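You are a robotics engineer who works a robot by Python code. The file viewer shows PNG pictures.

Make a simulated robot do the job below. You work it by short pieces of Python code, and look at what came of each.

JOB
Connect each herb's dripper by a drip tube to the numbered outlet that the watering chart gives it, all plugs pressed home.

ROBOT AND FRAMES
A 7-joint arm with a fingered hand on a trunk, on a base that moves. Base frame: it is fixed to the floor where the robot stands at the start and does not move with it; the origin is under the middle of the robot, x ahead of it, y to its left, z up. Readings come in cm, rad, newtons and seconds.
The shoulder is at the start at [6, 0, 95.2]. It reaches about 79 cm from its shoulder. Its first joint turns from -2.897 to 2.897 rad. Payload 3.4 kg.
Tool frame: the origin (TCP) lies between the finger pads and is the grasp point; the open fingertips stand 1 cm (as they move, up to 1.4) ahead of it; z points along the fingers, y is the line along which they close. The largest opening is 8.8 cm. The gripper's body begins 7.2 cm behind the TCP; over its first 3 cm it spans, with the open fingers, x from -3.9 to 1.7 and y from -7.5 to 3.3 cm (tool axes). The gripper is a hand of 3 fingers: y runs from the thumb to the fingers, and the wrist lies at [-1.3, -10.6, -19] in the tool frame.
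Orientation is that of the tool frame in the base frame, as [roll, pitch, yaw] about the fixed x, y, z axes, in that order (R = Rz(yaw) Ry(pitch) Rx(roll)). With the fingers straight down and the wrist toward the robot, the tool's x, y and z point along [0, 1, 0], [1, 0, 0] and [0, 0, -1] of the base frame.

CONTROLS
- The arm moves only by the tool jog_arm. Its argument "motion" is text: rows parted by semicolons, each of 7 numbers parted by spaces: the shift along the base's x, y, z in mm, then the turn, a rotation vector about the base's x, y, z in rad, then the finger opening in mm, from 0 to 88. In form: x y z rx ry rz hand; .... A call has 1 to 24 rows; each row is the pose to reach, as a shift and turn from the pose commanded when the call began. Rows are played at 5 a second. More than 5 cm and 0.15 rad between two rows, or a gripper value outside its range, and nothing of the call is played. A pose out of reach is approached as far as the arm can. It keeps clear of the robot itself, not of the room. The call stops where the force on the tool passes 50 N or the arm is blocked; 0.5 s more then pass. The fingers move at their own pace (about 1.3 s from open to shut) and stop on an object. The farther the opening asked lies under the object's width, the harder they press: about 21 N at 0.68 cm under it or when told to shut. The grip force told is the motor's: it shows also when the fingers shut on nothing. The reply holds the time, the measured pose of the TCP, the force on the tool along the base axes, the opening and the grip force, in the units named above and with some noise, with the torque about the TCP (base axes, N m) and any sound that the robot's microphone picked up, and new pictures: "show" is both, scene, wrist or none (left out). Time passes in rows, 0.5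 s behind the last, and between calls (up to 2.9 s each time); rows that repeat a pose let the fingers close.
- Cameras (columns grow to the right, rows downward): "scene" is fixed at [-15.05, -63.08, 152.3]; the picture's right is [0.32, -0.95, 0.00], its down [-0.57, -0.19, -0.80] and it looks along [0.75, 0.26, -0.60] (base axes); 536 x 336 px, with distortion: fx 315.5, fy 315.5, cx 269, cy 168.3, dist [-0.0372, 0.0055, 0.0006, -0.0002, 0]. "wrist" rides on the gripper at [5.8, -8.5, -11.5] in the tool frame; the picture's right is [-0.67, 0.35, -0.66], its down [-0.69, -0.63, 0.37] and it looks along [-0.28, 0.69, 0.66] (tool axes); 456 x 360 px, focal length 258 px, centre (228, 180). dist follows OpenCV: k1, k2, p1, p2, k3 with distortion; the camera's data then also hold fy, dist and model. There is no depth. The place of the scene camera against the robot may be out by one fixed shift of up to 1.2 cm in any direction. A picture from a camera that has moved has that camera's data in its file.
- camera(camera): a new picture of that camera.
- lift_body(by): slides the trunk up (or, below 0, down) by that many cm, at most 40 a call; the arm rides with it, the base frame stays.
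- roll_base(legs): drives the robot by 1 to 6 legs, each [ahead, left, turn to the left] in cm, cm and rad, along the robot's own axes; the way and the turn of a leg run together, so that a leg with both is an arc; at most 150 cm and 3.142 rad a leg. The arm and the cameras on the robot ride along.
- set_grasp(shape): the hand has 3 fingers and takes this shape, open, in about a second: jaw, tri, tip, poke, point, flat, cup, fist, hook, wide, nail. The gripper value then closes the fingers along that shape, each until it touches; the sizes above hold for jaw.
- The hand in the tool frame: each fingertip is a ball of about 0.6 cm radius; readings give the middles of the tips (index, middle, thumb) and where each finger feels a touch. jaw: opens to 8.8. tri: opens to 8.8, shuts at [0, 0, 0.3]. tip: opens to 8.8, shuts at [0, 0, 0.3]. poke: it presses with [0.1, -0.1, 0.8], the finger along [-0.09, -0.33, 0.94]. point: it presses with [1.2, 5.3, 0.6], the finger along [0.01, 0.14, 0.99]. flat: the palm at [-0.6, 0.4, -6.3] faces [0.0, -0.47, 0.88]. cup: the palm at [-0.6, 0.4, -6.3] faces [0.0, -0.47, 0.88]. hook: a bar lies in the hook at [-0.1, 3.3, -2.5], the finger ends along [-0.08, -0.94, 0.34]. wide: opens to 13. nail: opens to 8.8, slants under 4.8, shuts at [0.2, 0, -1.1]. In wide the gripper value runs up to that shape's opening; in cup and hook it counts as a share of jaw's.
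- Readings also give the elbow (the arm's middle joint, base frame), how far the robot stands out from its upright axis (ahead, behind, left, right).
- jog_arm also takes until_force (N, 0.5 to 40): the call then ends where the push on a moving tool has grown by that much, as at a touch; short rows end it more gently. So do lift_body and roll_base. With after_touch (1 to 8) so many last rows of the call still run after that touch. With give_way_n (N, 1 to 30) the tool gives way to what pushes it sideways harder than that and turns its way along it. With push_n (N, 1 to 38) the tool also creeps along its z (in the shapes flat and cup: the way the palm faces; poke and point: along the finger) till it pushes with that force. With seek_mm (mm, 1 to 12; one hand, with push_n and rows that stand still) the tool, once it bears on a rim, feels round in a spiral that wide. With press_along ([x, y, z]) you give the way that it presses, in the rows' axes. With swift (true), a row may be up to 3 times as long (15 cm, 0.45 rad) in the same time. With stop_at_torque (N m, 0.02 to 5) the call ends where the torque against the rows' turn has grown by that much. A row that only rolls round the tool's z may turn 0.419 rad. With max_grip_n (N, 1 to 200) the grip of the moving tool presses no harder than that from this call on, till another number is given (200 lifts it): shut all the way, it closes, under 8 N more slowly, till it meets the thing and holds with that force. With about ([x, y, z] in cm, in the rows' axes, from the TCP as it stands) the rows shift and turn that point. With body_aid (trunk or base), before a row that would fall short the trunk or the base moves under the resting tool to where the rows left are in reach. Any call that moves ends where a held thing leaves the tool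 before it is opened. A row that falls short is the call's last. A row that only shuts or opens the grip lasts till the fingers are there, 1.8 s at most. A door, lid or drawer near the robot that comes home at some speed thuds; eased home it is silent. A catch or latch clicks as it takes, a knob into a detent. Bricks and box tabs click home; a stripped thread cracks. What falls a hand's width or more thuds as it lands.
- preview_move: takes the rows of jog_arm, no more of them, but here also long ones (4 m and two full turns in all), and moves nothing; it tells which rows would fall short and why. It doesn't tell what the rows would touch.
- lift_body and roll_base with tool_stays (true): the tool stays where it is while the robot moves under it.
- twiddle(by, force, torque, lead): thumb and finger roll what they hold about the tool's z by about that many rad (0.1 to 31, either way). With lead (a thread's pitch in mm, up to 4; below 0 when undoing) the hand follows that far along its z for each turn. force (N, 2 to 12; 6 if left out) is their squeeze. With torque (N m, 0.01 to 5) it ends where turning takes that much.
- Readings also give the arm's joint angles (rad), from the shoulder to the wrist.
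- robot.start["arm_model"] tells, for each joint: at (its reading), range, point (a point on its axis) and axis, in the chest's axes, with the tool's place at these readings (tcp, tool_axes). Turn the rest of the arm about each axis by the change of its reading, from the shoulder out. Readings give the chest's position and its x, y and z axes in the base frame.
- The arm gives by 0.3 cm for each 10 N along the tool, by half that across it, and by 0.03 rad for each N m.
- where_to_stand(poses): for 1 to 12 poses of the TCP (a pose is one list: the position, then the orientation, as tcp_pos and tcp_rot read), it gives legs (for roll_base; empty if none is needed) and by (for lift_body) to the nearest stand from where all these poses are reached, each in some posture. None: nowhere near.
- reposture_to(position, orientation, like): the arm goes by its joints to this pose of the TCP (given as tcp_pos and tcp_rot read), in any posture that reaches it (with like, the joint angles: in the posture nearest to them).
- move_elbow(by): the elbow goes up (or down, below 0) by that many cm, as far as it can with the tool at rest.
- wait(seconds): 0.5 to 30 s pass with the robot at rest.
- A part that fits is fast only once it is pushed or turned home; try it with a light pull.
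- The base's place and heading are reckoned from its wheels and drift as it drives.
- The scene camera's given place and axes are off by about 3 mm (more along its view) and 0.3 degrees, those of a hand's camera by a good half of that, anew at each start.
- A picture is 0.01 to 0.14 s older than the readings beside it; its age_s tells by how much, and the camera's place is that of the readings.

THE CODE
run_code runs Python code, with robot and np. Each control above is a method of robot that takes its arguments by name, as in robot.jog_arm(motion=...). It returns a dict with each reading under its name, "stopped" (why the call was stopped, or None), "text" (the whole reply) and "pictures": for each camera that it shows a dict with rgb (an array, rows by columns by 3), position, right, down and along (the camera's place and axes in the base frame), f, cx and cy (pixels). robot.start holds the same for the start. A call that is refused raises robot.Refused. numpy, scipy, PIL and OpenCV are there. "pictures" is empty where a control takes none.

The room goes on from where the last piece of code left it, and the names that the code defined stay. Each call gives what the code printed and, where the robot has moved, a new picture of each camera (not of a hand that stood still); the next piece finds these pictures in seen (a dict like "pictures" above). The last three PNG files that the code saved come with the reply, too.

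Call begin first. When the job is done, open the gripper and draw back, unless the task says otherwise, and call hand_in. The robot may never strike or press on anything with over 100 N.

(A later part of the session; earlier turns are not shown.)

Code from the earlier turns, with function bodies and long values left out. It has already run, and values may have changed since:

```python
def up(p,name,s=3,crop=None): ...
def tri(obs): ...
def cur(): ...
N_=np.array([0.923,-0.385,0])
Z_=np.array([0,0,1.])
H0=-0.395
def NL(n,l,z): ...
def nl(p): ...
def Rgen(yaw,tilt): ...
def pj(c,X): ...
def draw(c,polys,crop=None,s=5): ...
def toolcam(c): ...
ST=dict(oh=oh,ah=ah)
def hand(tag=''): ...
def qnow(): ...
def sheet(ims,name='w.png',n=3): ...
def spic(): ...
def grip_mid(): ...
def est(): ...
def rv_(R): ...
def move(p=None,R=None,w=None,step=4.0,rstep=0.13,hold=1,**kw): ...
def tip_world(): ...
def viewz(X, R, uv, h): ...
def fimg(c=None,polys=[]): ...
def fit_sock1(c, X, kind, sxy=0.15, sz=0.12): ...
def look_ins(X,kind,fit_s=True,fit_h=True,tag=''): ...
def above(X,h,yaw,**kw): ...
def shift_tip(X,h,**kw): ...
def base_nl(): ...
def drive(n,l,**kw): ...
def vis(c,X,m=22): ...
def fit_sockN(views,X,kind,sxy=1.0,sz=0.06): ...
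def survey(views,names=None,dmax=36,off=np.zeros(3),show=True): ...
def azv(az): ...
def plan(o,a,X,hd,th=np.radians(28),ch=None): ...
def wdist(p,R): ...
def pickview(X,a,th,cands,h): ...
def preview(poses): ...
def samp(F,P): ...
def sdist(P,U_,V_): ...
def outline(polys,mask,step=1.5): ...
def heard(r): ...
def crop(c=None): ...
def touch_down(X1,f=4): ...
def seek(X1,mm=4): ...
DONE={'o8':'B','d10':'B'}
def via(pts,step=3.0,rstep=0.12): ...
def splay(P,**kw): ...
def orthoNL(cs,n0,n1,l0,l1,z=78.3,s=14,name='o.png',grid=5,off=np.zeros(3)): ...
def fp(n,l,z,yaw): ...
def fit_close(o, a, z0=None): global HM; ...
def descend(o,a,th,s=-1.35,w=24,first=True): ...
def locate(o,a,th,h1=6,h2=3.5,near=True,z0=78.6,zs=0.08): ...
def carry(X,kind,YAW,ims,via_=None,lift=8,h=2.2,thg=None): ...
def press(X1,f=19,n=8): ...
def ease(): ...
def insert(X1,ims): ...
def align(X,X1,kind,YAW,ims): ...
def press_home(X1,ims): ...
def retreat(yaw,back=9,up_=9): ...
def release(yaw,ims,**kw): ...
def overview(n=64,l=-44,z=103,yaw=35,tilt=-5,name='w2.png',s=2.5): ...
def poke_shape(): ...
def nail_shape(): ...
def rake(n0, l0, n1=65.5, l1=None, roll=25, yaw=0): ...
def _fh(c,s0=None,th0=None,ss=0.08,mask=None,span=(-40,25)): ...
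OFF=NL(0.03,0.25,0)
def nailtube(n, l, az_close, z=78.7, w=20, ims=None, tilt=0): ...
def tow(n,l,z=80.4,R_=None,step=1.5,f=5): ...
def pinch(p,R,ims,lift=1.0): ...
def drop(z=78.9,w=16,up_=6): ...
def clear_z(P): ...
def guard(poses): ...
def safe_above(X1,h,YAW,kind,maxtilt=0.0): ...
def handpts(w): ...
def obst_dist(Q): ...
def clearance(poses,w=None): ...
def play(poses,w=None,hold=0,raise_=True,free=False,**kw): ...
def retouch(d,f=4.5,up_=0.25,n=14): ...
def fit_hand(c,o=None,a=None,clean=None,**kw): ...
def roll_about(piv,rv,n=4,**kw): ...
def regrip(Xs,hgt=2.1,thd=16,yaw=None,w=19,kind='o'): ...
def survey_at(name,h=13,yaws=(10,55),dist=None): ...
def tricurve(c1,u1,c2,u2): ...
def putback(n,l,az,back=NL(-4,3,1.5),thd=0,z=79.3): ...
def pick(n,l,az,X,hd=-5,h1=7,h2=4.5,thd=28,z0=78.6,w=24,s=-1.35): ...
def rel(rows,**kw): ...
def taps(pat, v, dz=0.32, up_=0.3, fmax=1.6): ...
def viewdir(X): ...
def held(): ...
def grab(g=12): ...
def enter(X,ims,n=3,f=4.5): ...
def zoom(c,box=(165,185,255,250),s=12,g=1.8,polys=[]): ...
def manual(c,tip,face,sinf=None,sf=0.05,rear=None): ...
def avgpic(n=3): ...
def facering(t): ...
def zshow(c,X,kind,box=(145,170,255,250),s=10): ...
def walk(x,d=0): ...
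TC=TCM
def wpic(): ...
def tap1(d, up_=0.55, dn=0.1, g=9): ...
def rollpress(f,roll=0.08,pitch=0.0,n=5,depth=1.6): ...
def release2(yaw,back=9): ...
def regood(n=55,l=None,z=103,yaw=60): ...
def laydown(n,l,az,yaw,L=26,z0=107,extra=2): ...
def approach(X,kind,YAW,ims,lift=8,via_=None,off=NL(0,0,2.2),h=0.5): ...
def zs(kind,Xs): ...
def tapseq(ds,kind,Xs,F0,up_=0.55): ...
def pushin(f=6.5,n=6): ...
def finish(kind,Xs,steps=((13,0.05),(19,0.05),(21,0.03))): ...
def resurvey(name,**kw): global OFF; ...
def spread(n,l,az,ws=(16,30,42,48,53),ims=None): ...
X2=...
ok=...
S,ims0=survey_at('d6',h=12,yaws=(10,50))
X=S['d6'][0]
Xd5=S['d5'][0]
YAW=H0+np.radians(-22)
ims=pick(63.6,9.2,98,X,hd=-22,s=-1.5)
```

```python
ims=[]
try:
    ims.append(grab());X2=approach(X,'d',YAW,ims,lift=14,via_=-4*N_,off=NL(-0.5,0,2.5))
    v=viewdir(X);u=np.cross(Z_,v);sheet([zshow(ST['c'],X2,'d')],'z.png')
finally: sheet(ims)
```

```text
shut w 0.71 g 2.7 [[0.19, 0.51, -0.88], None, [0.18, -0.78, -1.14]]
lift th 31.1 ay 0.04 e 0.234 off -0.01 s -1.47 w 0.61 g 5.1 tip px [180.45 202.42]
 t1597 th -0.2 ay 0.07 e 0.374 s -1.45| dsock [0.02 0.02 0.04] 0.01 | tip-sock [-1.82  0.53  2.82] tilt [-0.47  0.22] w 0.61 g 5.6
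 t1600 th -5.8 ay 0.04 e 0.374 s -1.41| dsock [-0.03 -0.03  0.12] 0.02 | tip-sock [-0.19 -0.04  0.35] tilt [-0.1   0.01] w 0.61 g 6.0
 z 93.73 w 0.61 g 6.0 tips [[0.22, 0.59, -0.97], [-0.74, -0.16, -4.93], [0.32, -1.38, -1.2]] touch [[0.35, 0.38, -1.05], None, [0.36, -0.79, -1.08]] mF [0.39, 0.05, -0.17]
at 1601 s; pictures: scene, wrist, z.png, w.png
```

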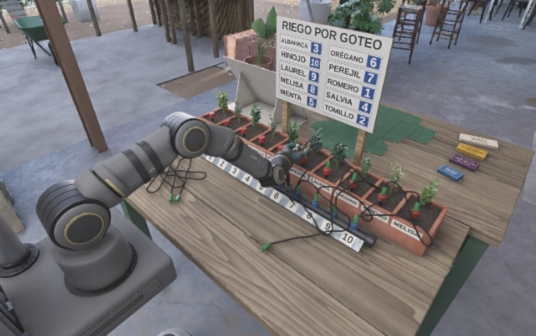

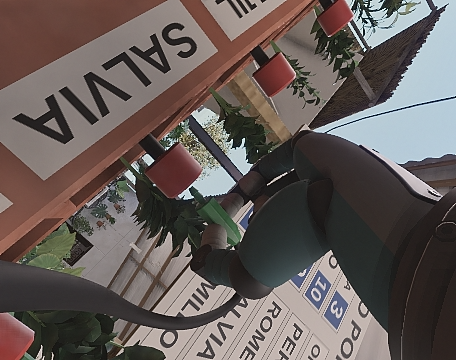

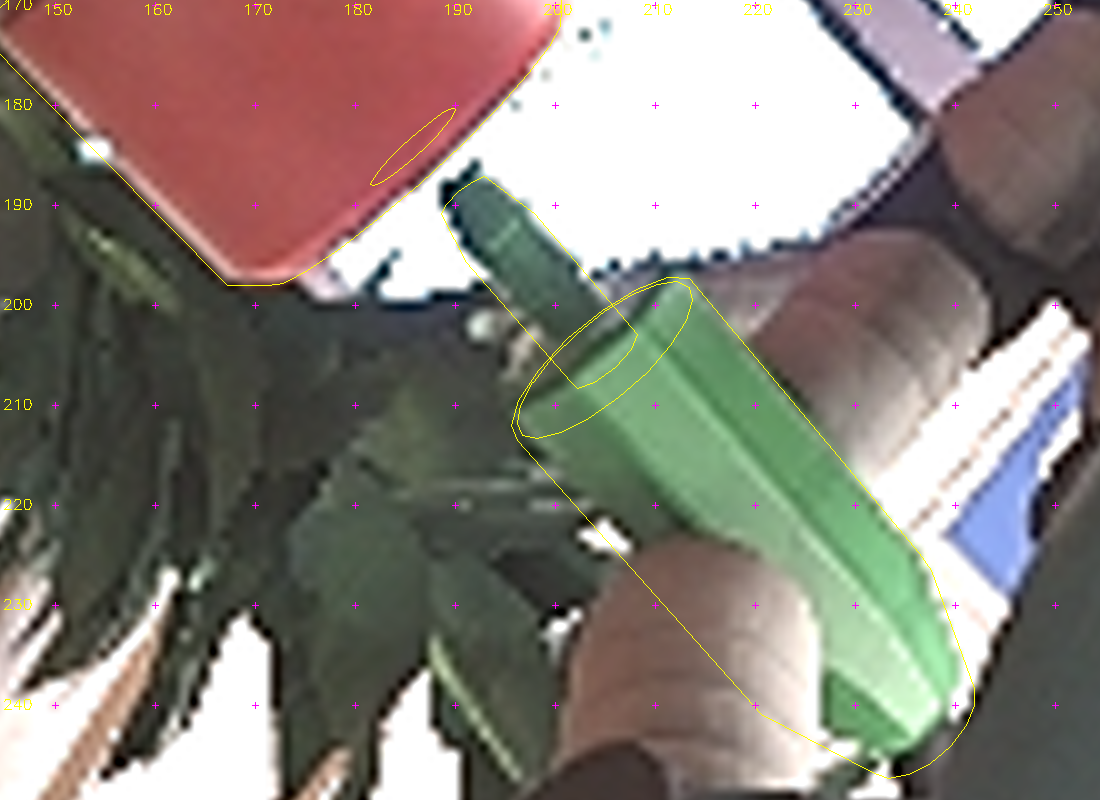

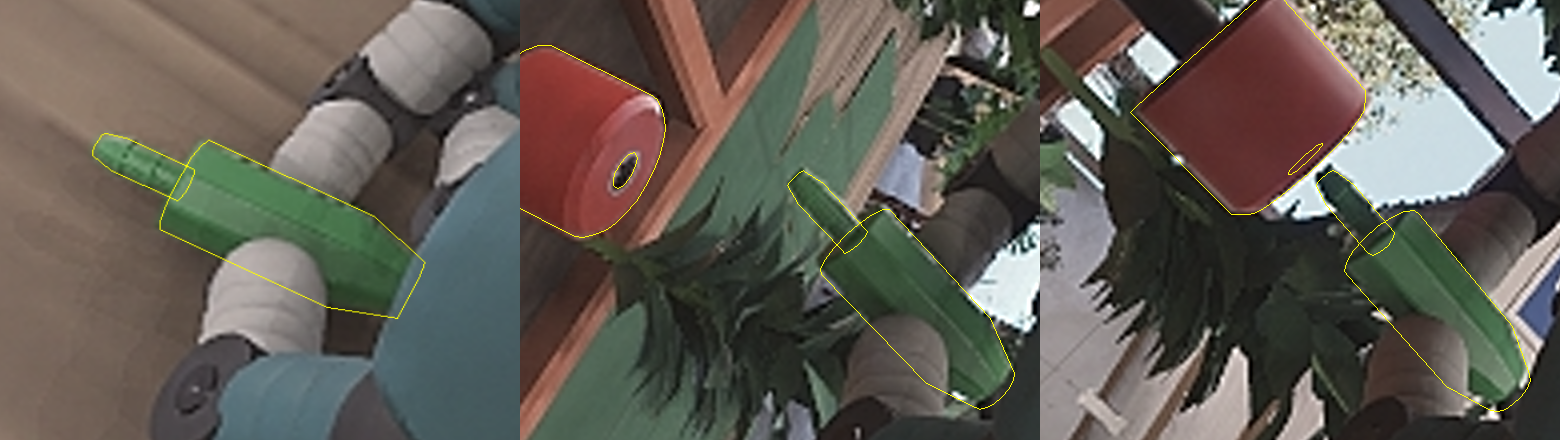

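```python
c=avgpic(4);sheet([zoom(c,(180,180,230,225),16,2.6)]);print(nl(cur()[0]+cur()[1]@TC['position']),clearance([cur()],6))
```

```text
[ 72.19 -18.43  88.45] [(np.float64(0.7703783251757024), 14)]
at 1601 s; pictures: w.png
```

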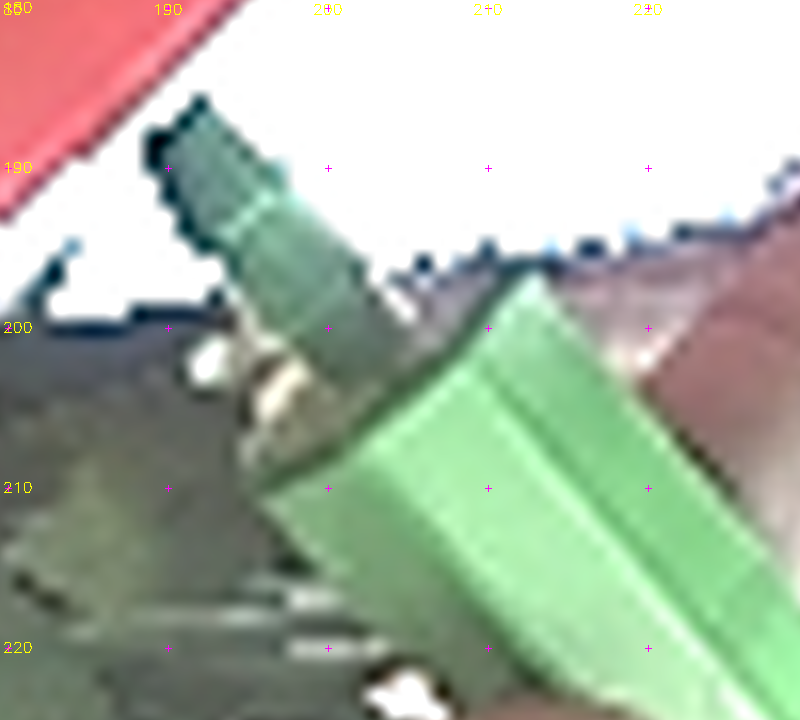

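```python
manual(c,(190.3,187.3),(203.7,202.9),0.25,0.06);t,aw=tip_world();d=t-X2;print('v,u',d@v,d@u,'tilt v,u',aw@v,aw@u)
Xs,es=fit_sock1(c,X2,'d');print(nl(Xs-X2),es,nl(X2-X))
```

```text
th -3.3 ay 0.08 s 1.45 res [-0.6 -0.6  0.5  0.7  0.  -0.3 -0.   0.6  0.5] tip-X [-0.09  0.02  0.36] tilt [-0.04  0.03]
v,u -0.07278211753531427 0.05955020681275845 tilt v,u -0.033063612632657786 0.04130314401808285
[-0.02 -0.01 -0.02] 0.017448735701840093 [-0.   -0.01  0.14]
at 1601 s; pictures: none, as the robot has not moved
```

```python
def zs(kind,Xs):
    c=avgpic(1);q=pj(toolcam(c),ST['oh']+0.5*ST['ah'])[0].astype(int);return zshow(c,Xs,kind,box=(q[0]-35,q[1]-32,q[0]+40,q[1]+30),s=7)
dep=enter(X2-0.18*v+0.02*u,[],f=4.5);hand();sheet([zs('d',X2)])
```

```text
touch: depth 0.49 F [0.6, 0.9, -0.1] g 7.4 stopped in row 10: the force on the tool changed b []
enter: depth 0.38 F(h,y,z) -0.0 0.3 2.8 w 0.3 thumb x 0.22 []
 z 93.07 w 0.3 g 12.3 tips [[0.28, 0.6, -0.99], [-0.74, -0.16, -4.93], [0.22, -1.02, -1.17]] touch [[0.3, 0.28, -0.92], None, [0.06, -0.78, -0.86]] mF [0.2, 0.25, 2.76]
at 1605 s; pictures: scene, wrist, w.png
```

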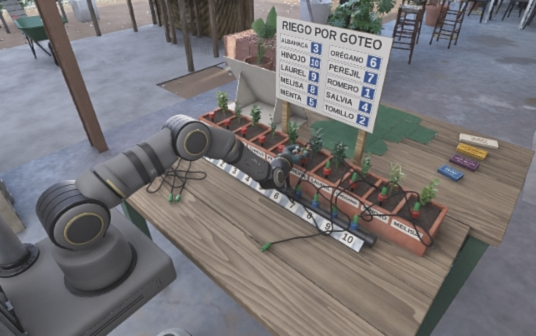

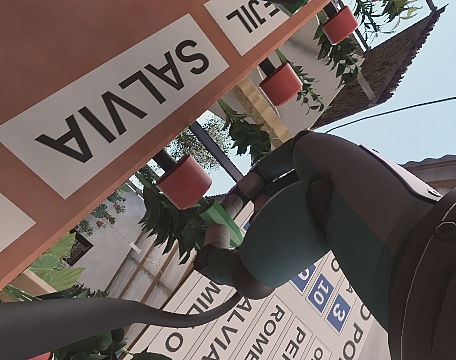

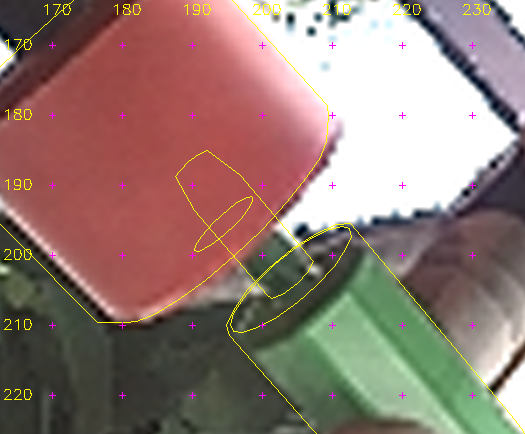

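```python
ok=pushin(7,5);ims=[zs('d',X2)];sheet(ims,'z.png');print(clearance([cur()],4))
ok=finish('d',X2,steps=((13,0.04),))
```

```text
dz -0.28 F(v,u,z) 1.2 1.1 4.8 []
 z 92.77 w 0.31 g 12.7 tips [[0.38, 0.48, -0.97], [-0.63, -0.19, -5.07], [0.22, -1.02, -1.17]] touch [[0.41, 0.3, -0.98], None, [0.07, -0.88, -0.9]] mF [1.29, 0.99, 4.82]
[(np.float64(0.689831882111362), 14)]
rollpress dz -0.57 F(h,y,z) -0.5 0.3 8.2 ['heard: snap'] None
 z 92.20 w 0.29 g 20.5 tips [[0.29, 0.55, -1.0], [-0.63, -0.19, -5.07], [0.21, -0.99, -1.19]] touch [[0.35, 0.28, -1.14], None, [0.14, -0.95, -1.1]] mF [-0.18, 0.6, 8.17]
press: depth 1.37 [-0.02  0.03 -0.1 ] F [-1.21, 0.64, 10.71] g 20.8  []
at 1609 s; pictures: scene, wrist, z.png, w.png
```

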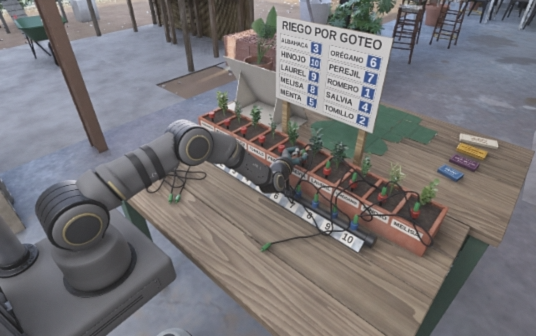

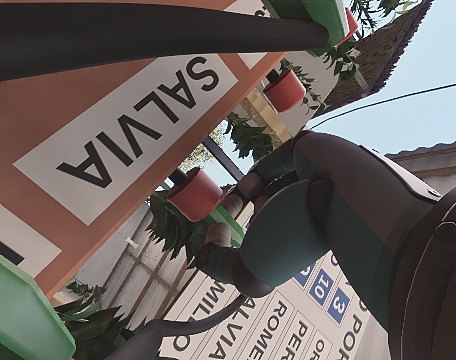

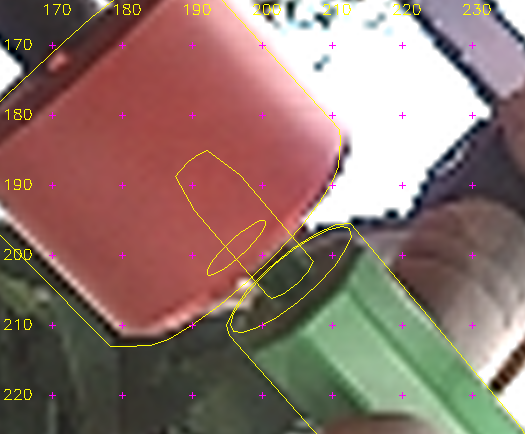

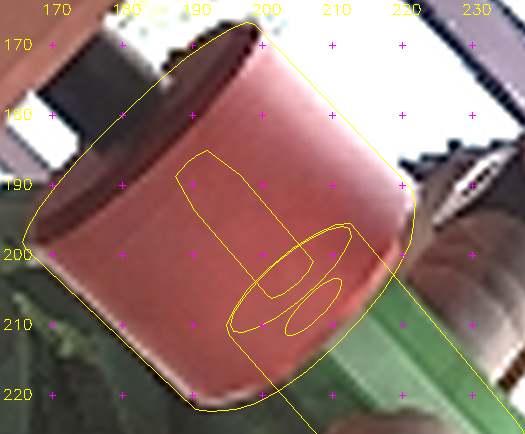

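```python
press(X2,17,4);print(nl(cur()[0]+cur()[1]@grip_mid()[0]-X))
im=release2(YAW,back=6);DONE['d6']='M2'
up(spic(),'s.png',5,(190,120,400,270))
```

```text
press: depth 1.41 [-0.17  0.08 -0.04] F [-1.19, 1.7, 16.11] g 21.2  []
[-0.11 -0.01  1.5 ]
open 2.23 None [-0.56, 0.22, 1.6] []
retreat F [-0.06, 0.05, -0.31] []
at 1619 s; pictures: scene, wrist, s.png
```

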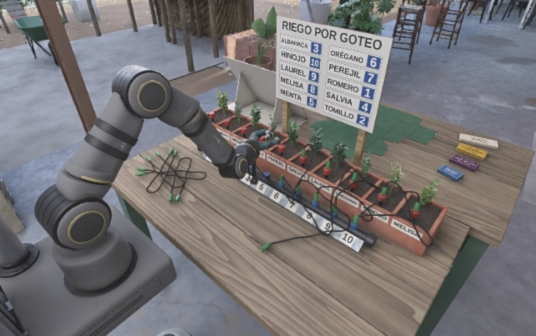

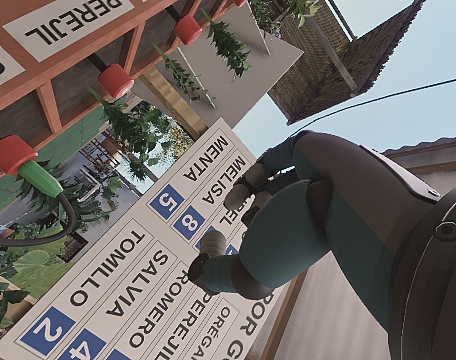

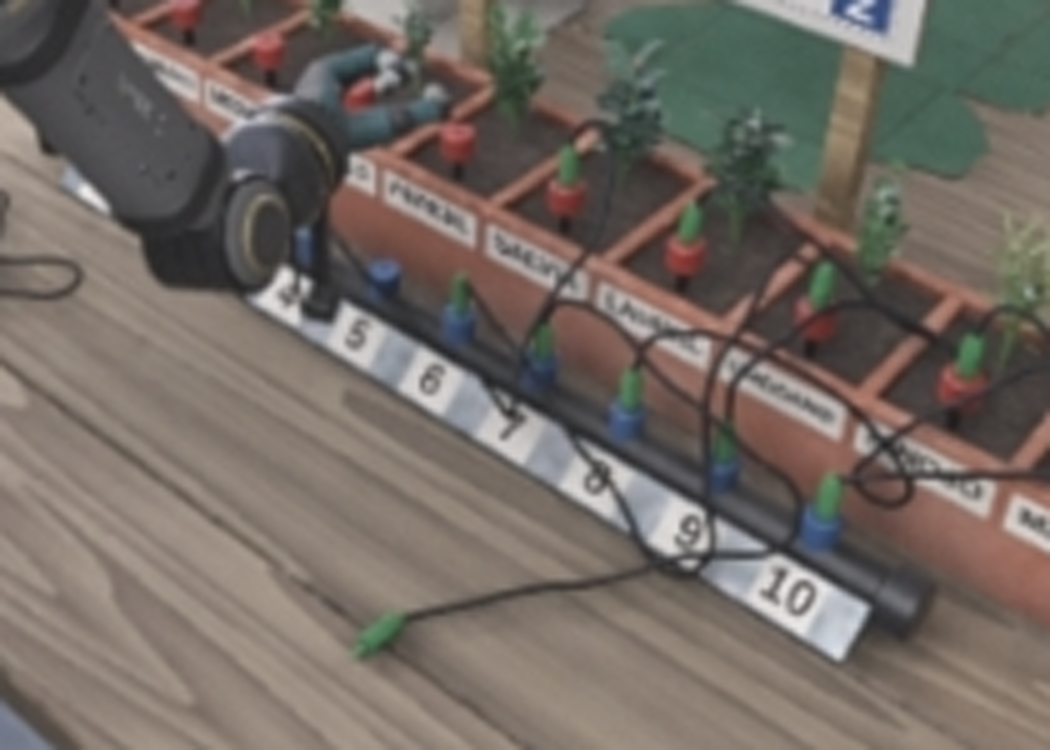

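```python
X=Xd5;print(qnow())
splay(via([(NL(62,-14,102),Rgen(40,0))]),w=24);print(qnow())
if qnow()[5]>0: regood(55,-14,103,yaw=60)
ims=pick(54.6,-23.65,176,X,hd=-22,s=-1.5);print(qnow());sheet(ims)
```

```text
[-0.02  0.7  -0.15  1.96 -0.38 -1.13 -1.32]
[ 0.24  0.32 -0.12  1.82 -2.31 -0.83  1.59]
plan 0.277706921547894 [ 0.65  1.34  0.27  0.91  0.15  1.58 -1.87] (np.float64(0.39), np.float64(0.35), array([ 0.5 ,  1.32,  0.85,  1.25, -0.32, -0.29, -1.93]))
now [ 0.24  0.32 -0.12  1.82 -2.31 -0.83  1.59]
plug [ 53.66 -23.61  78.61] az 174 pitch -0.08 e 0.016
close fit d [ 0.05 -0.1   0.  ] e 0.014
down: tips z 78.71 touch [[-0.27, 1.44, -0.52], None, [-0.22, -2.07, -0.65]] F [0.7, 0.3, 1.7] True
every row is in reach
[ 0.43  1.5  -0.25  0.73 -2.49 -1.66  1.11]
at 1632 s; pictures: scene, wrist, w.png
```

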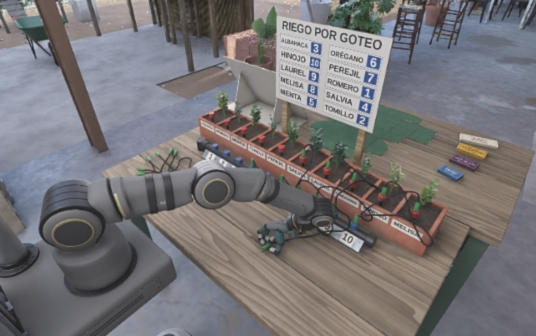

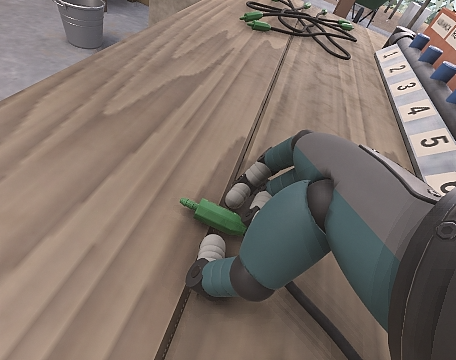

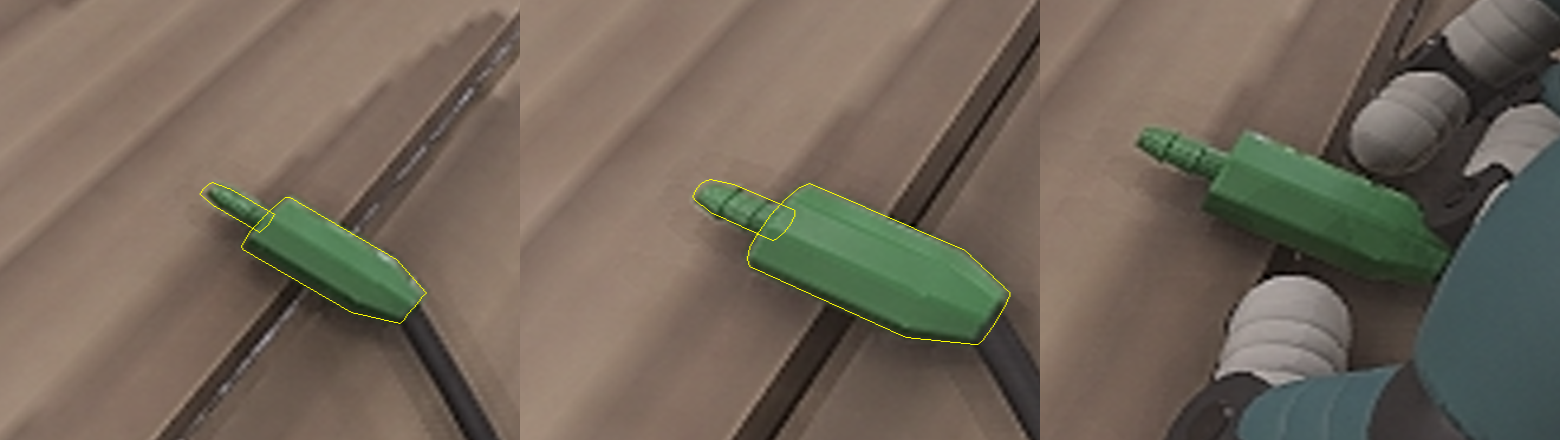

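```python
ims=[]
try:
    ims.append(grab());X2=approach(X,'d',YAW,ims,lift=15,via_=NL(-3,6,0),off=NL(-0.5,0,2.5))
    v=viewdir(X);u=np.cross(Z_,v);sheet([zshow(avgpic(2),X2,'d')],'z.png')
finally: sheet(ims)
```

```text
shut w 0.72 g 3.1 [[0.16, 0.5, -1.01], None, [0.18, -0.87, -1.05]]
lift th 35.7 ay -0.02 e 0.193 off -0.01 s -1.42 w 0.58 g 4.8 tip px [178.38 206.48]
 t1640 th 31.4 ay 0.01 e 0.286 s -1.43| dsock [0.05 0.05 0.09] 0.01 | tip-sock [-0.59  0.11  2.36] tilt [-0.06  0.07] w 0.5 g 5.6
 t1642 th 29.5 ay 0.00 e 0.278 s -1.42| dsock [-0.01  0.06 -0.05] 0.01 | tip-sock [-0.12  0.02  0.53] tilt [-0.03  0.  ] w 0.5 g 6.3
 z 93.25 w 0.5 g 6.3 tips [[0.33, 0.74, -0.94], [-0.73, -0.2, -4.87], [0.18, -1.3, -1.09]] touch [[0.23, 0.4, -1.0], None, [0.25, -0.8, -1.11]] mF [0.06, 0.11, -0.03]
at 1642 s; pictures: scene, wrist, z.png, w.png
```

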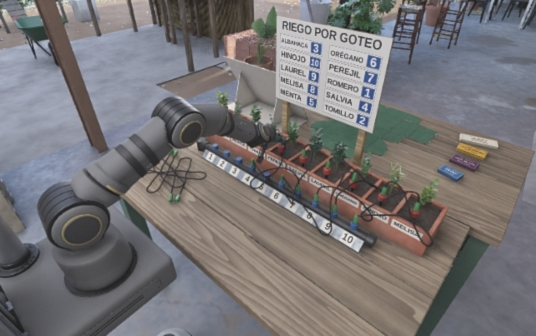

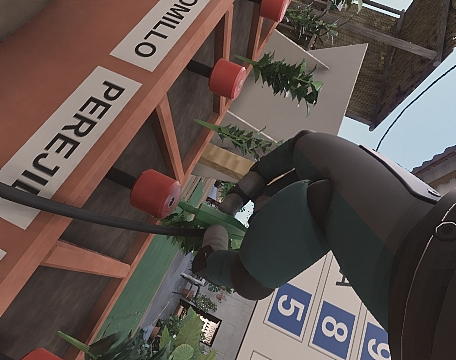

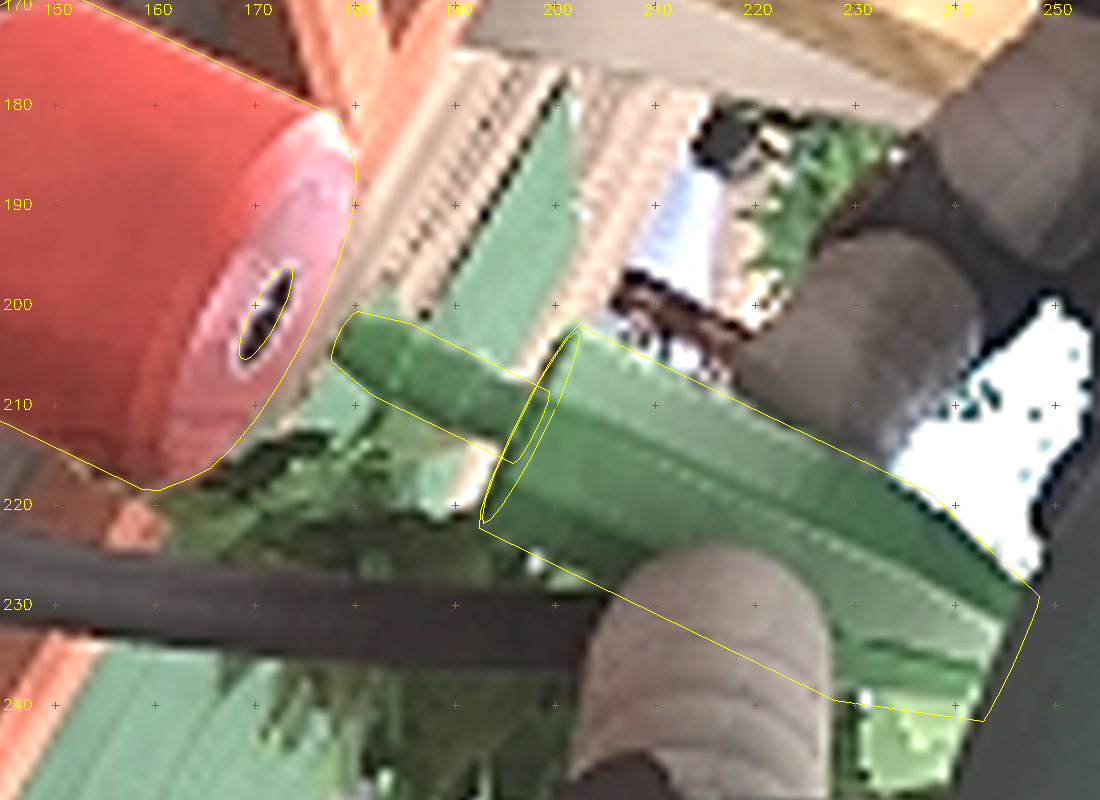

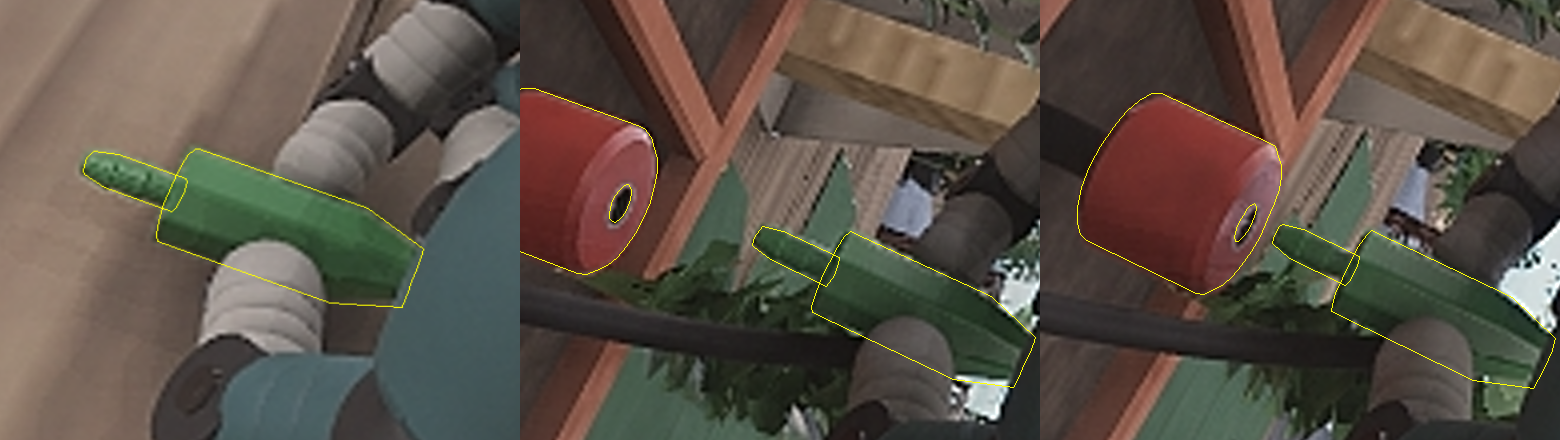

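```python
dep=enter(X2-0.2*v+0.02*u,[],f=4.5);hand();sheet([zs('d',X2)])
```

```text
touch: depth 0.01 F [0.3, -0.3, 1.7] g 7.9 stopped in row 9: the force on the tool changed by []
enter: depth 0.03 F(h,y,z) 0.2 0.7 2.8 w 0.49 thumb x 0.05 []
enter: depth 0.11 F(h,y,z) 1.4 0.9 4.3 w 0.45 thumb x 0.05 []
enter: depth 0.06 F(h,y,z) 0.6 1.0 4.6 w 0.41 thumb x -0.03 []
 z 92.61 w 0.41 g 12.1 tips [[0.48, 0.67, -1.02], [-0.73, -0.17, -5.0], [-0.03, -1.27, -1.16]] touch [[0.38, 0.37, -0.98], None, [0.21, -0.89, -1.01]] mF None
at 1650 s; pictures: scene, wrist, w.png
```

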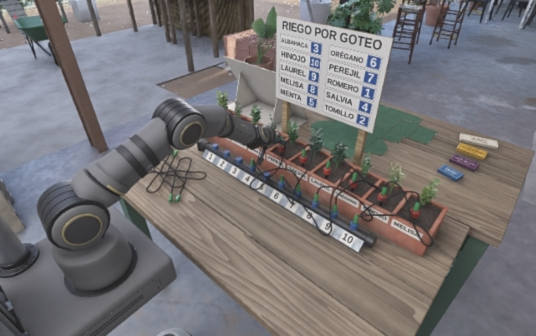

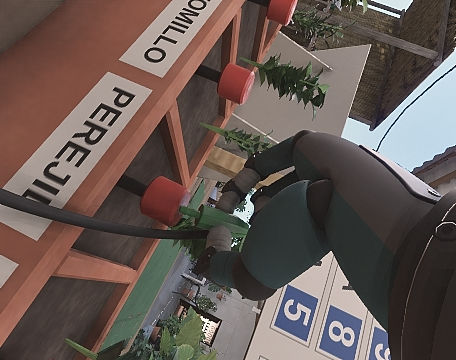

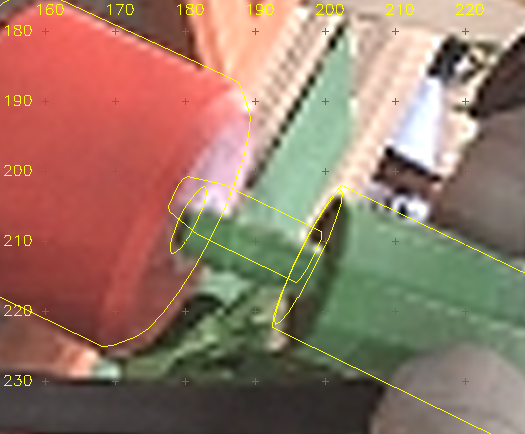

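```python
def enter(X,f=4.0):
    dep=touch_down(X,2.5);t0=tip_world()[0][2]-est()[0][2]
    r=move(hold=4,push_n=f,press_along=[0,0,-1],raise_=False);F=np.array(r['mean force']);dep=X[2]-(cur()[0][2]+t0)
    print('enter: depth %.2f F(v,u,z) %.1f %.1f %.1f'%(dep,F@v,F@u,F[2]),heard(r));hand();return dep
def lift_refit(kind,Xs,dz=0.7):
    rel([0.3*Z_,dz*Z_,dz*Z_,dz*Z_],max_grip_n=5);rel([0*Z_]*2,max_grip_n=9)
    X3,im=look_ins(Xs,kind);hand();t,aw=tip_world();d=t-X3;print('tip v,u %.2f %.2f tilt v,u %.2f %.2f'%(d@v,d@u,aw@v,aw@u));return X3
X3=lift_refit('d',X2);sheet([zshow(avgpic(2),X3,'d')])
```

```text
t1651 th 24.5 ay -0.02 e 0.379 s -1.33| dsock [ 0.07 -0.05  0.08] 0.02 | tip-sock [-0.39  0.3   0.44] tilt [-0.13  0.01] w 0.49 g 4.3
 z 93.15 w 0.49 g 4.3 tips [[0.3, 0.72, -0.85], [-0.74, -0.36, -4.51], [0.26, -1.37, -1.15]] touch [[0.4, 0.4, -0.98], None, [0.18, -0.82, -1.13]] mF [-0.53, 0.54, -0.01]
tip v,u -0.32 0.37 tilt v,u -0.12 0.04
at 1651 s; pictures: scene, wrist, w.png
```

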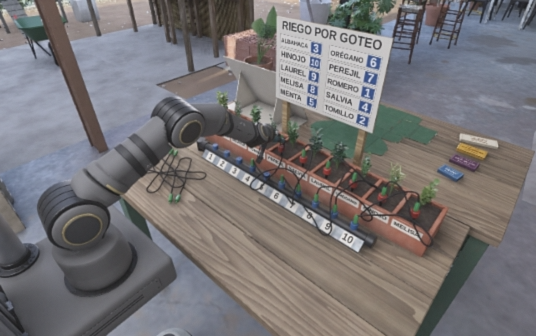

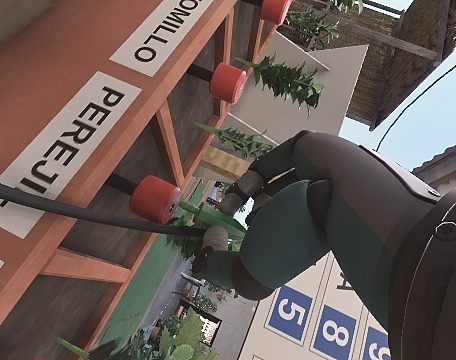

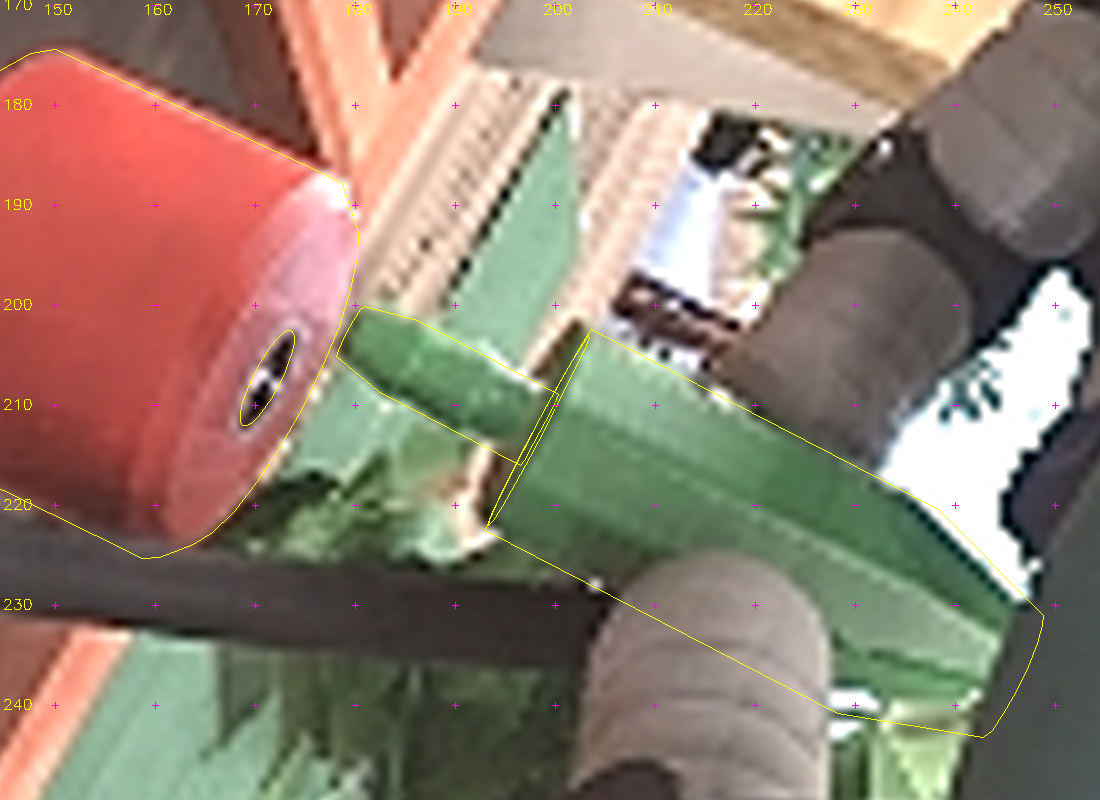

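```python
c=avgpic(1);manual(c,(179.5,202.5),(197.5,211.5),0.08)
safe_above(X3,0.45,YAW,'d');rel([0*Z_]*2);c=avgpic(1);X4,es=fit_sock1(c,X3,'d');z0=zs('d',X4);print(nl(X4-X))
X4=X4+v*((X-X4)@v)*0.5
dep=enter(X4-0.12*v+0.03*u);sheet([z0,zs('d',X4)])
```

```text
th 20.2 ay -0.08 s 1.37 res [-1.  -0.7  1.1  0.6  0.1 -0.  -0.3 -0.6 -0.5] tip-X [-0.55  0.36  0.47] tilt [-0.22 -0.02]
[0.09 0.12 0.08]
touch: depth 0.33 F [-0.5, -0.6, 1.7] g 6.2 stopped in row 10: the force on the tool changed b []
enter: depth 0.35 F(v,u,z) 0.3 -0.1 2.5 []
 z 92.60 w 0.42 g 9.3 tips [[0.36, 0.74, -0.94], [-0.7, -0.12, -4.94], [-0.01, -1.18, -1.11]] touch [[0.29, 0.43, -1.01], None, [0.15, -0.83, -0.97]] mF [0.25, -0.18, 2.48]
at 1658 s; pictures: scene, wrist, w.png
```

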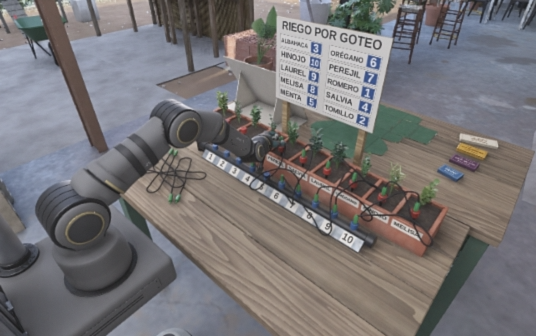

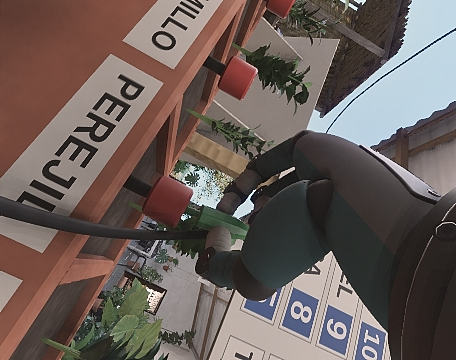

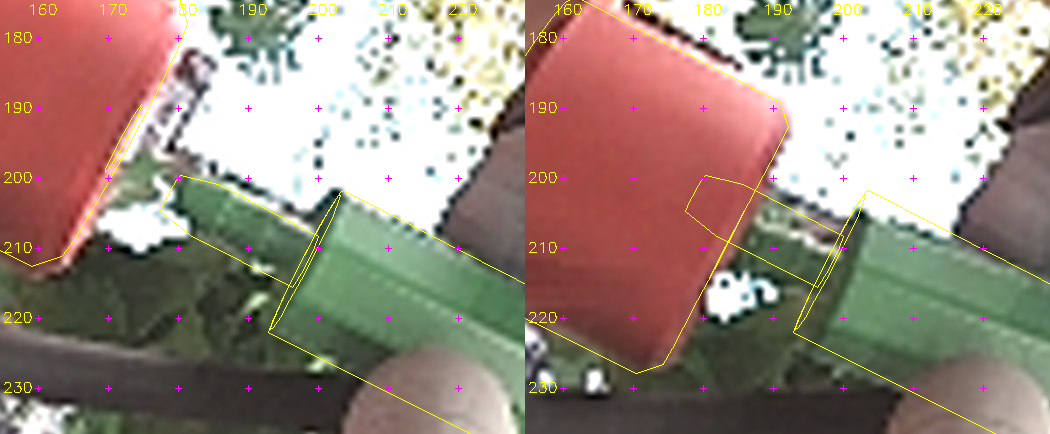

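```python
ok=rollpress(6,0.14,depth=1.9);sheet([zs('d',X4)])
```

```text
rollpress dz -0.31 F(h,y,z) 0.0 0.3 4.1 [] None
 z 92.29 w 0.32 g 20.9 tips [[0.32, 0.59, -1.07], [-0.7, -0.12, -4.94], [-0.05, -1.22, -1.19]] touch [[0.22, 0.41, -1.02], None, [0.14, -0.8, -1.1]] mF [0.24, 0.2, 4.09]
at 1659 s; pictures: scene, wrist, w.png
```

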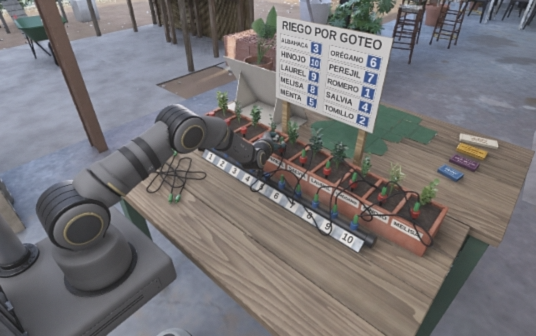

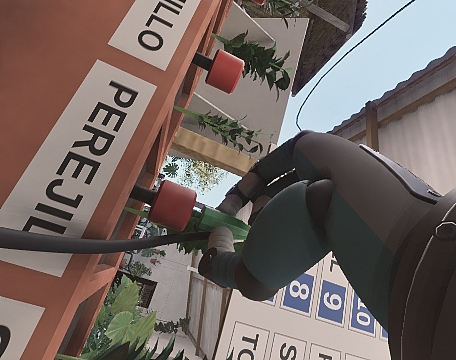

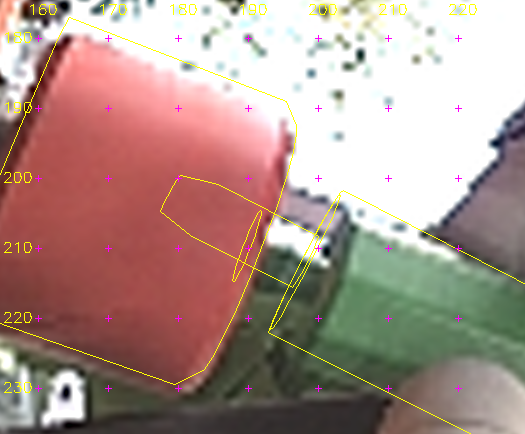

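```python
ok=finish('d',X4,steps=((13,0.03),(19,0.04),(21,0.03)))
if ok:
    press(X4,17,3);im=release2(YAW,back=6);DONE['d5']='M3';up(spic(),'s.png',5,(190,120,400,270))
```

```text
rollpress dz -0.30 F(h,y,z) 0.0 1.3 11.2 [] None
 z 91.99 w 0.31 g 21.3 tips [[0.32, 0.59, -1.07], [-0.7, -0.12, -4.94], [-0.15, -1.03, -1.18]] touch [[0.19, 0.43, -1.05], None, [-0.07, -0.77, -0.97]] mF [0.93, 0.91, 11.21]
rollpress dz -0.44 F(h,y,z) 0.5 1.3 16.4 ['heard: snap'] None
 z 91.41 w 0.31 g 20.4 tips [[0.32, 0.59, -1.07], [-0.7, -0.12, -4.94], [-0.46, -0.96, -1.25]] touch [[0.2, 0.39, -1.04], None, [-0.19, -0.7, -1.21]] mF [1.3, 0.56, 16.42]
press: depth 1.60 [ 0.    0.   -0.01] F [-0.79, 0.28, 16.86] g 21.5  []
press: depth 1.60 [0. 0. 0.] F [-1.18, 0.31, 16.78] g 20.7  []
open 2.33 [None, [-0.91, 0.41, -2.07], [0.51, -1.59, -0.69]] [-0.54, 1.03, 7.47] []
retreat F [-0.29, -0.49, 0.12] []
at 1674 s; pictures: scene, wrist, w.png, s.png
```

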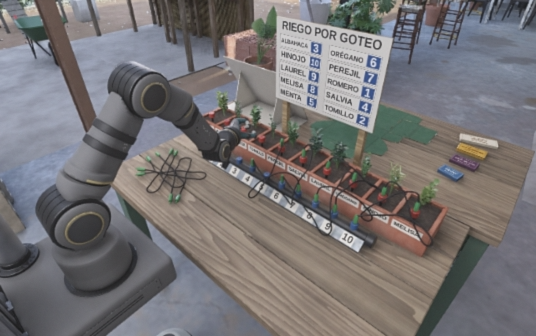

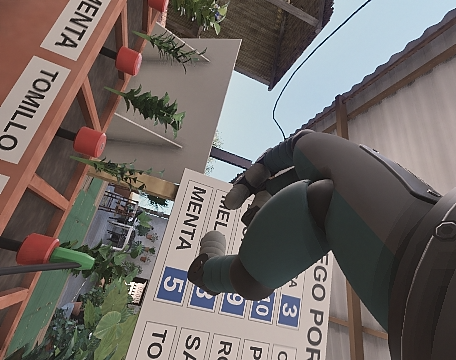

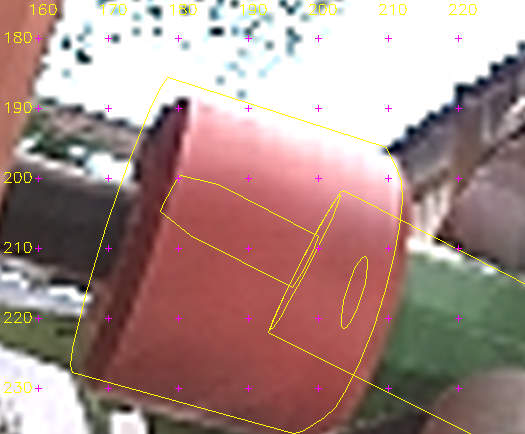

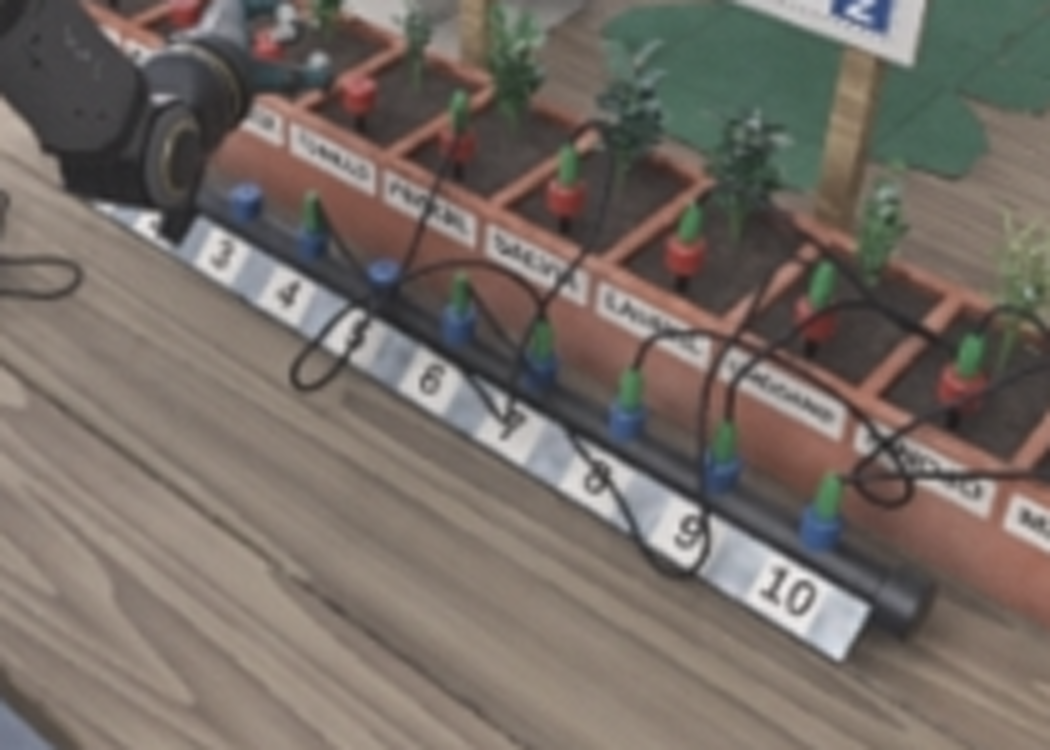

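```python
vs=[]
for (n,l,z,yw,tl) in [(72,-2,104,10,-10),(66,-6,102,50,-10)]:
    splay(via([(NL(n,l,z),Rgen(yw,tl))]),hold=1);vs.append(wpic())
S=survey(vs,names=['o5','o3','d4'],off=OFF);print(qnow())
sheet([draw(c,[],None,2) for c in vs],n=2)
```

```text
o5 2 [75.88 -5.68 84.1 ] d [-0.12 -0.05  0.  ] e 0.066 r 1.07
o3 1 [76.15  8.46 84.1 ] d [-0.08  0.07  0.  ] e 0.059 r 1.06
d4 1 [85.67  5.43 90.35] d [-0.15 -0.21  0.  ] e 0.017 r 1.21
[-0.53  0.45 -0.77  1.78  1.15  0.83 -1.77]
at 1679 s; pictures: scene, wrist, w.png
```

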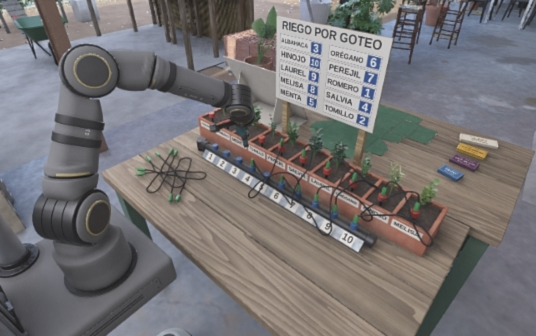

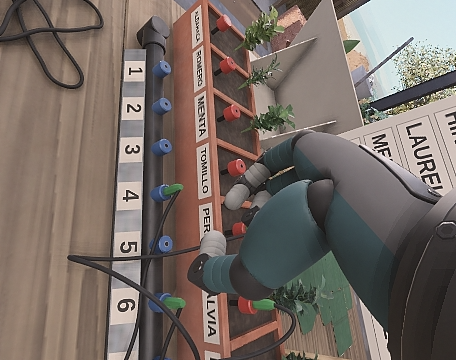

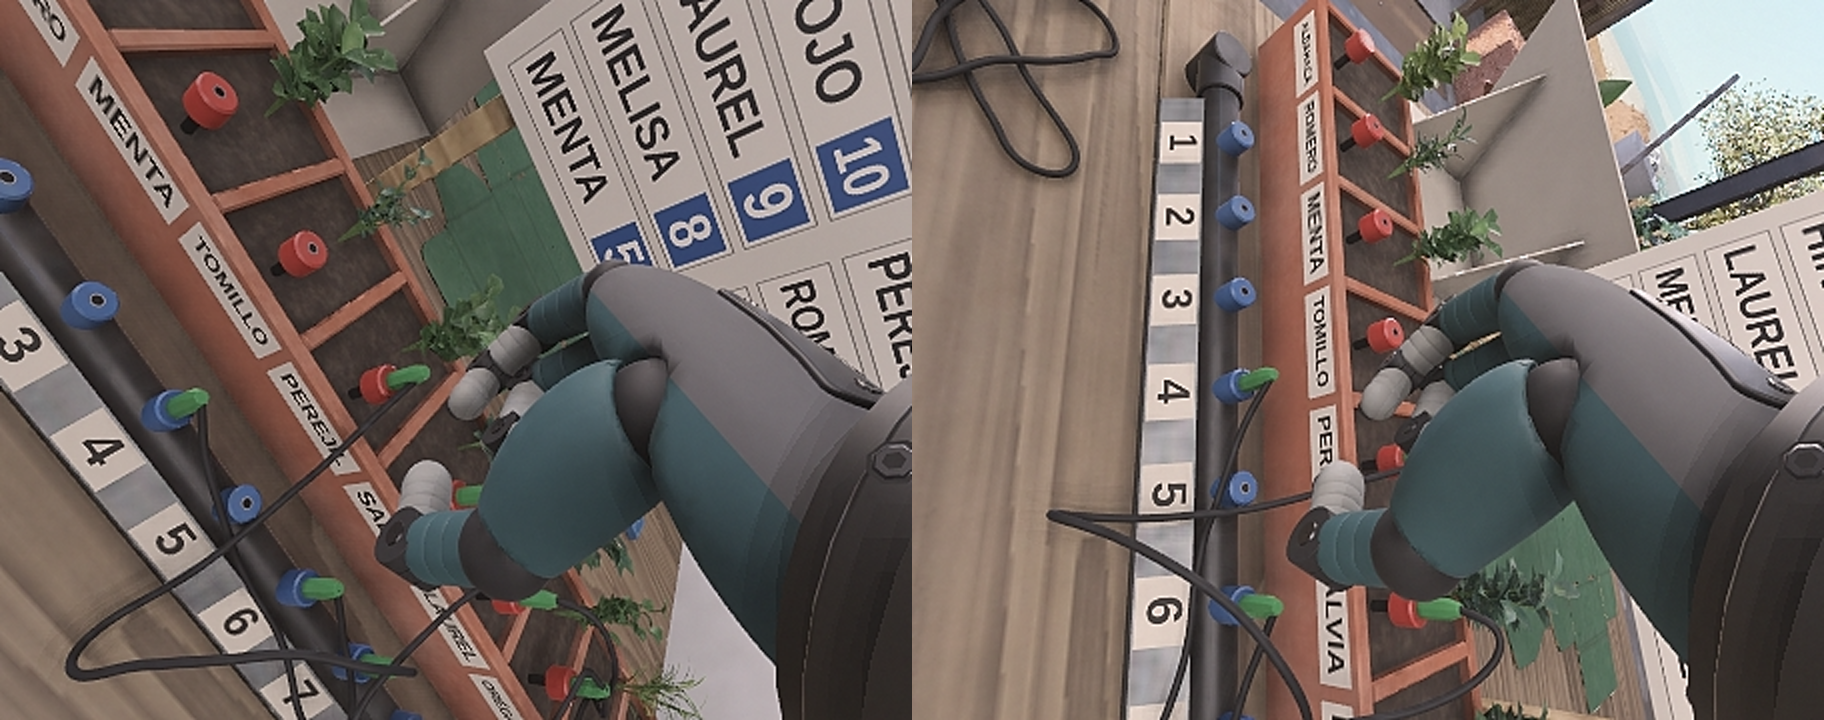

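```python
Xo5=S['o5'][0]
print(nl(tri([(vs[0],(72/2,665/2)),(vs[1],((1052-912)/2,516/2))])[0]) if False else '')
print(tricurve(vs[0],np.array([(400,402),(300,485),(230,545),(150,600),(90,635),(72,665)])/2,vs[1],np.array([(490,470),(400,496),(330,508),(250,517),(180,517),(140,516)])/2))
print(tricurve(vs[0],np.array([(72,665),(110,673),(200,660),(300,658),(380,667)])/2,vs[1],np.array([(140,516),(180,528),(260,560),(320,605),(370,665),(395,718)])/2))
```

```text
[[84.16 -5.53 91.35  0.46]
 [78.3  -6.68 85.9   0.01]
 [73.8  -7.06 83.58  0.02]
 [69.74 -7.   80.86  0.03]
 [67.11 -6.68 79.02  0.01]
 [65.57 -6.62 80.92  0.11]]
[[ 65.57  -6.62  80.92   0.11]
 [ 66.02  -7.3   83.82   0.01]
 [ 68.28  -8.94  86.96   0.02]
 [ 70.71 -11.63  89.89   0.  ]
 [ 73.01 -15.28  91.11   0.01]]
at 1679 s; pictures: none, as the robot has not moved
```

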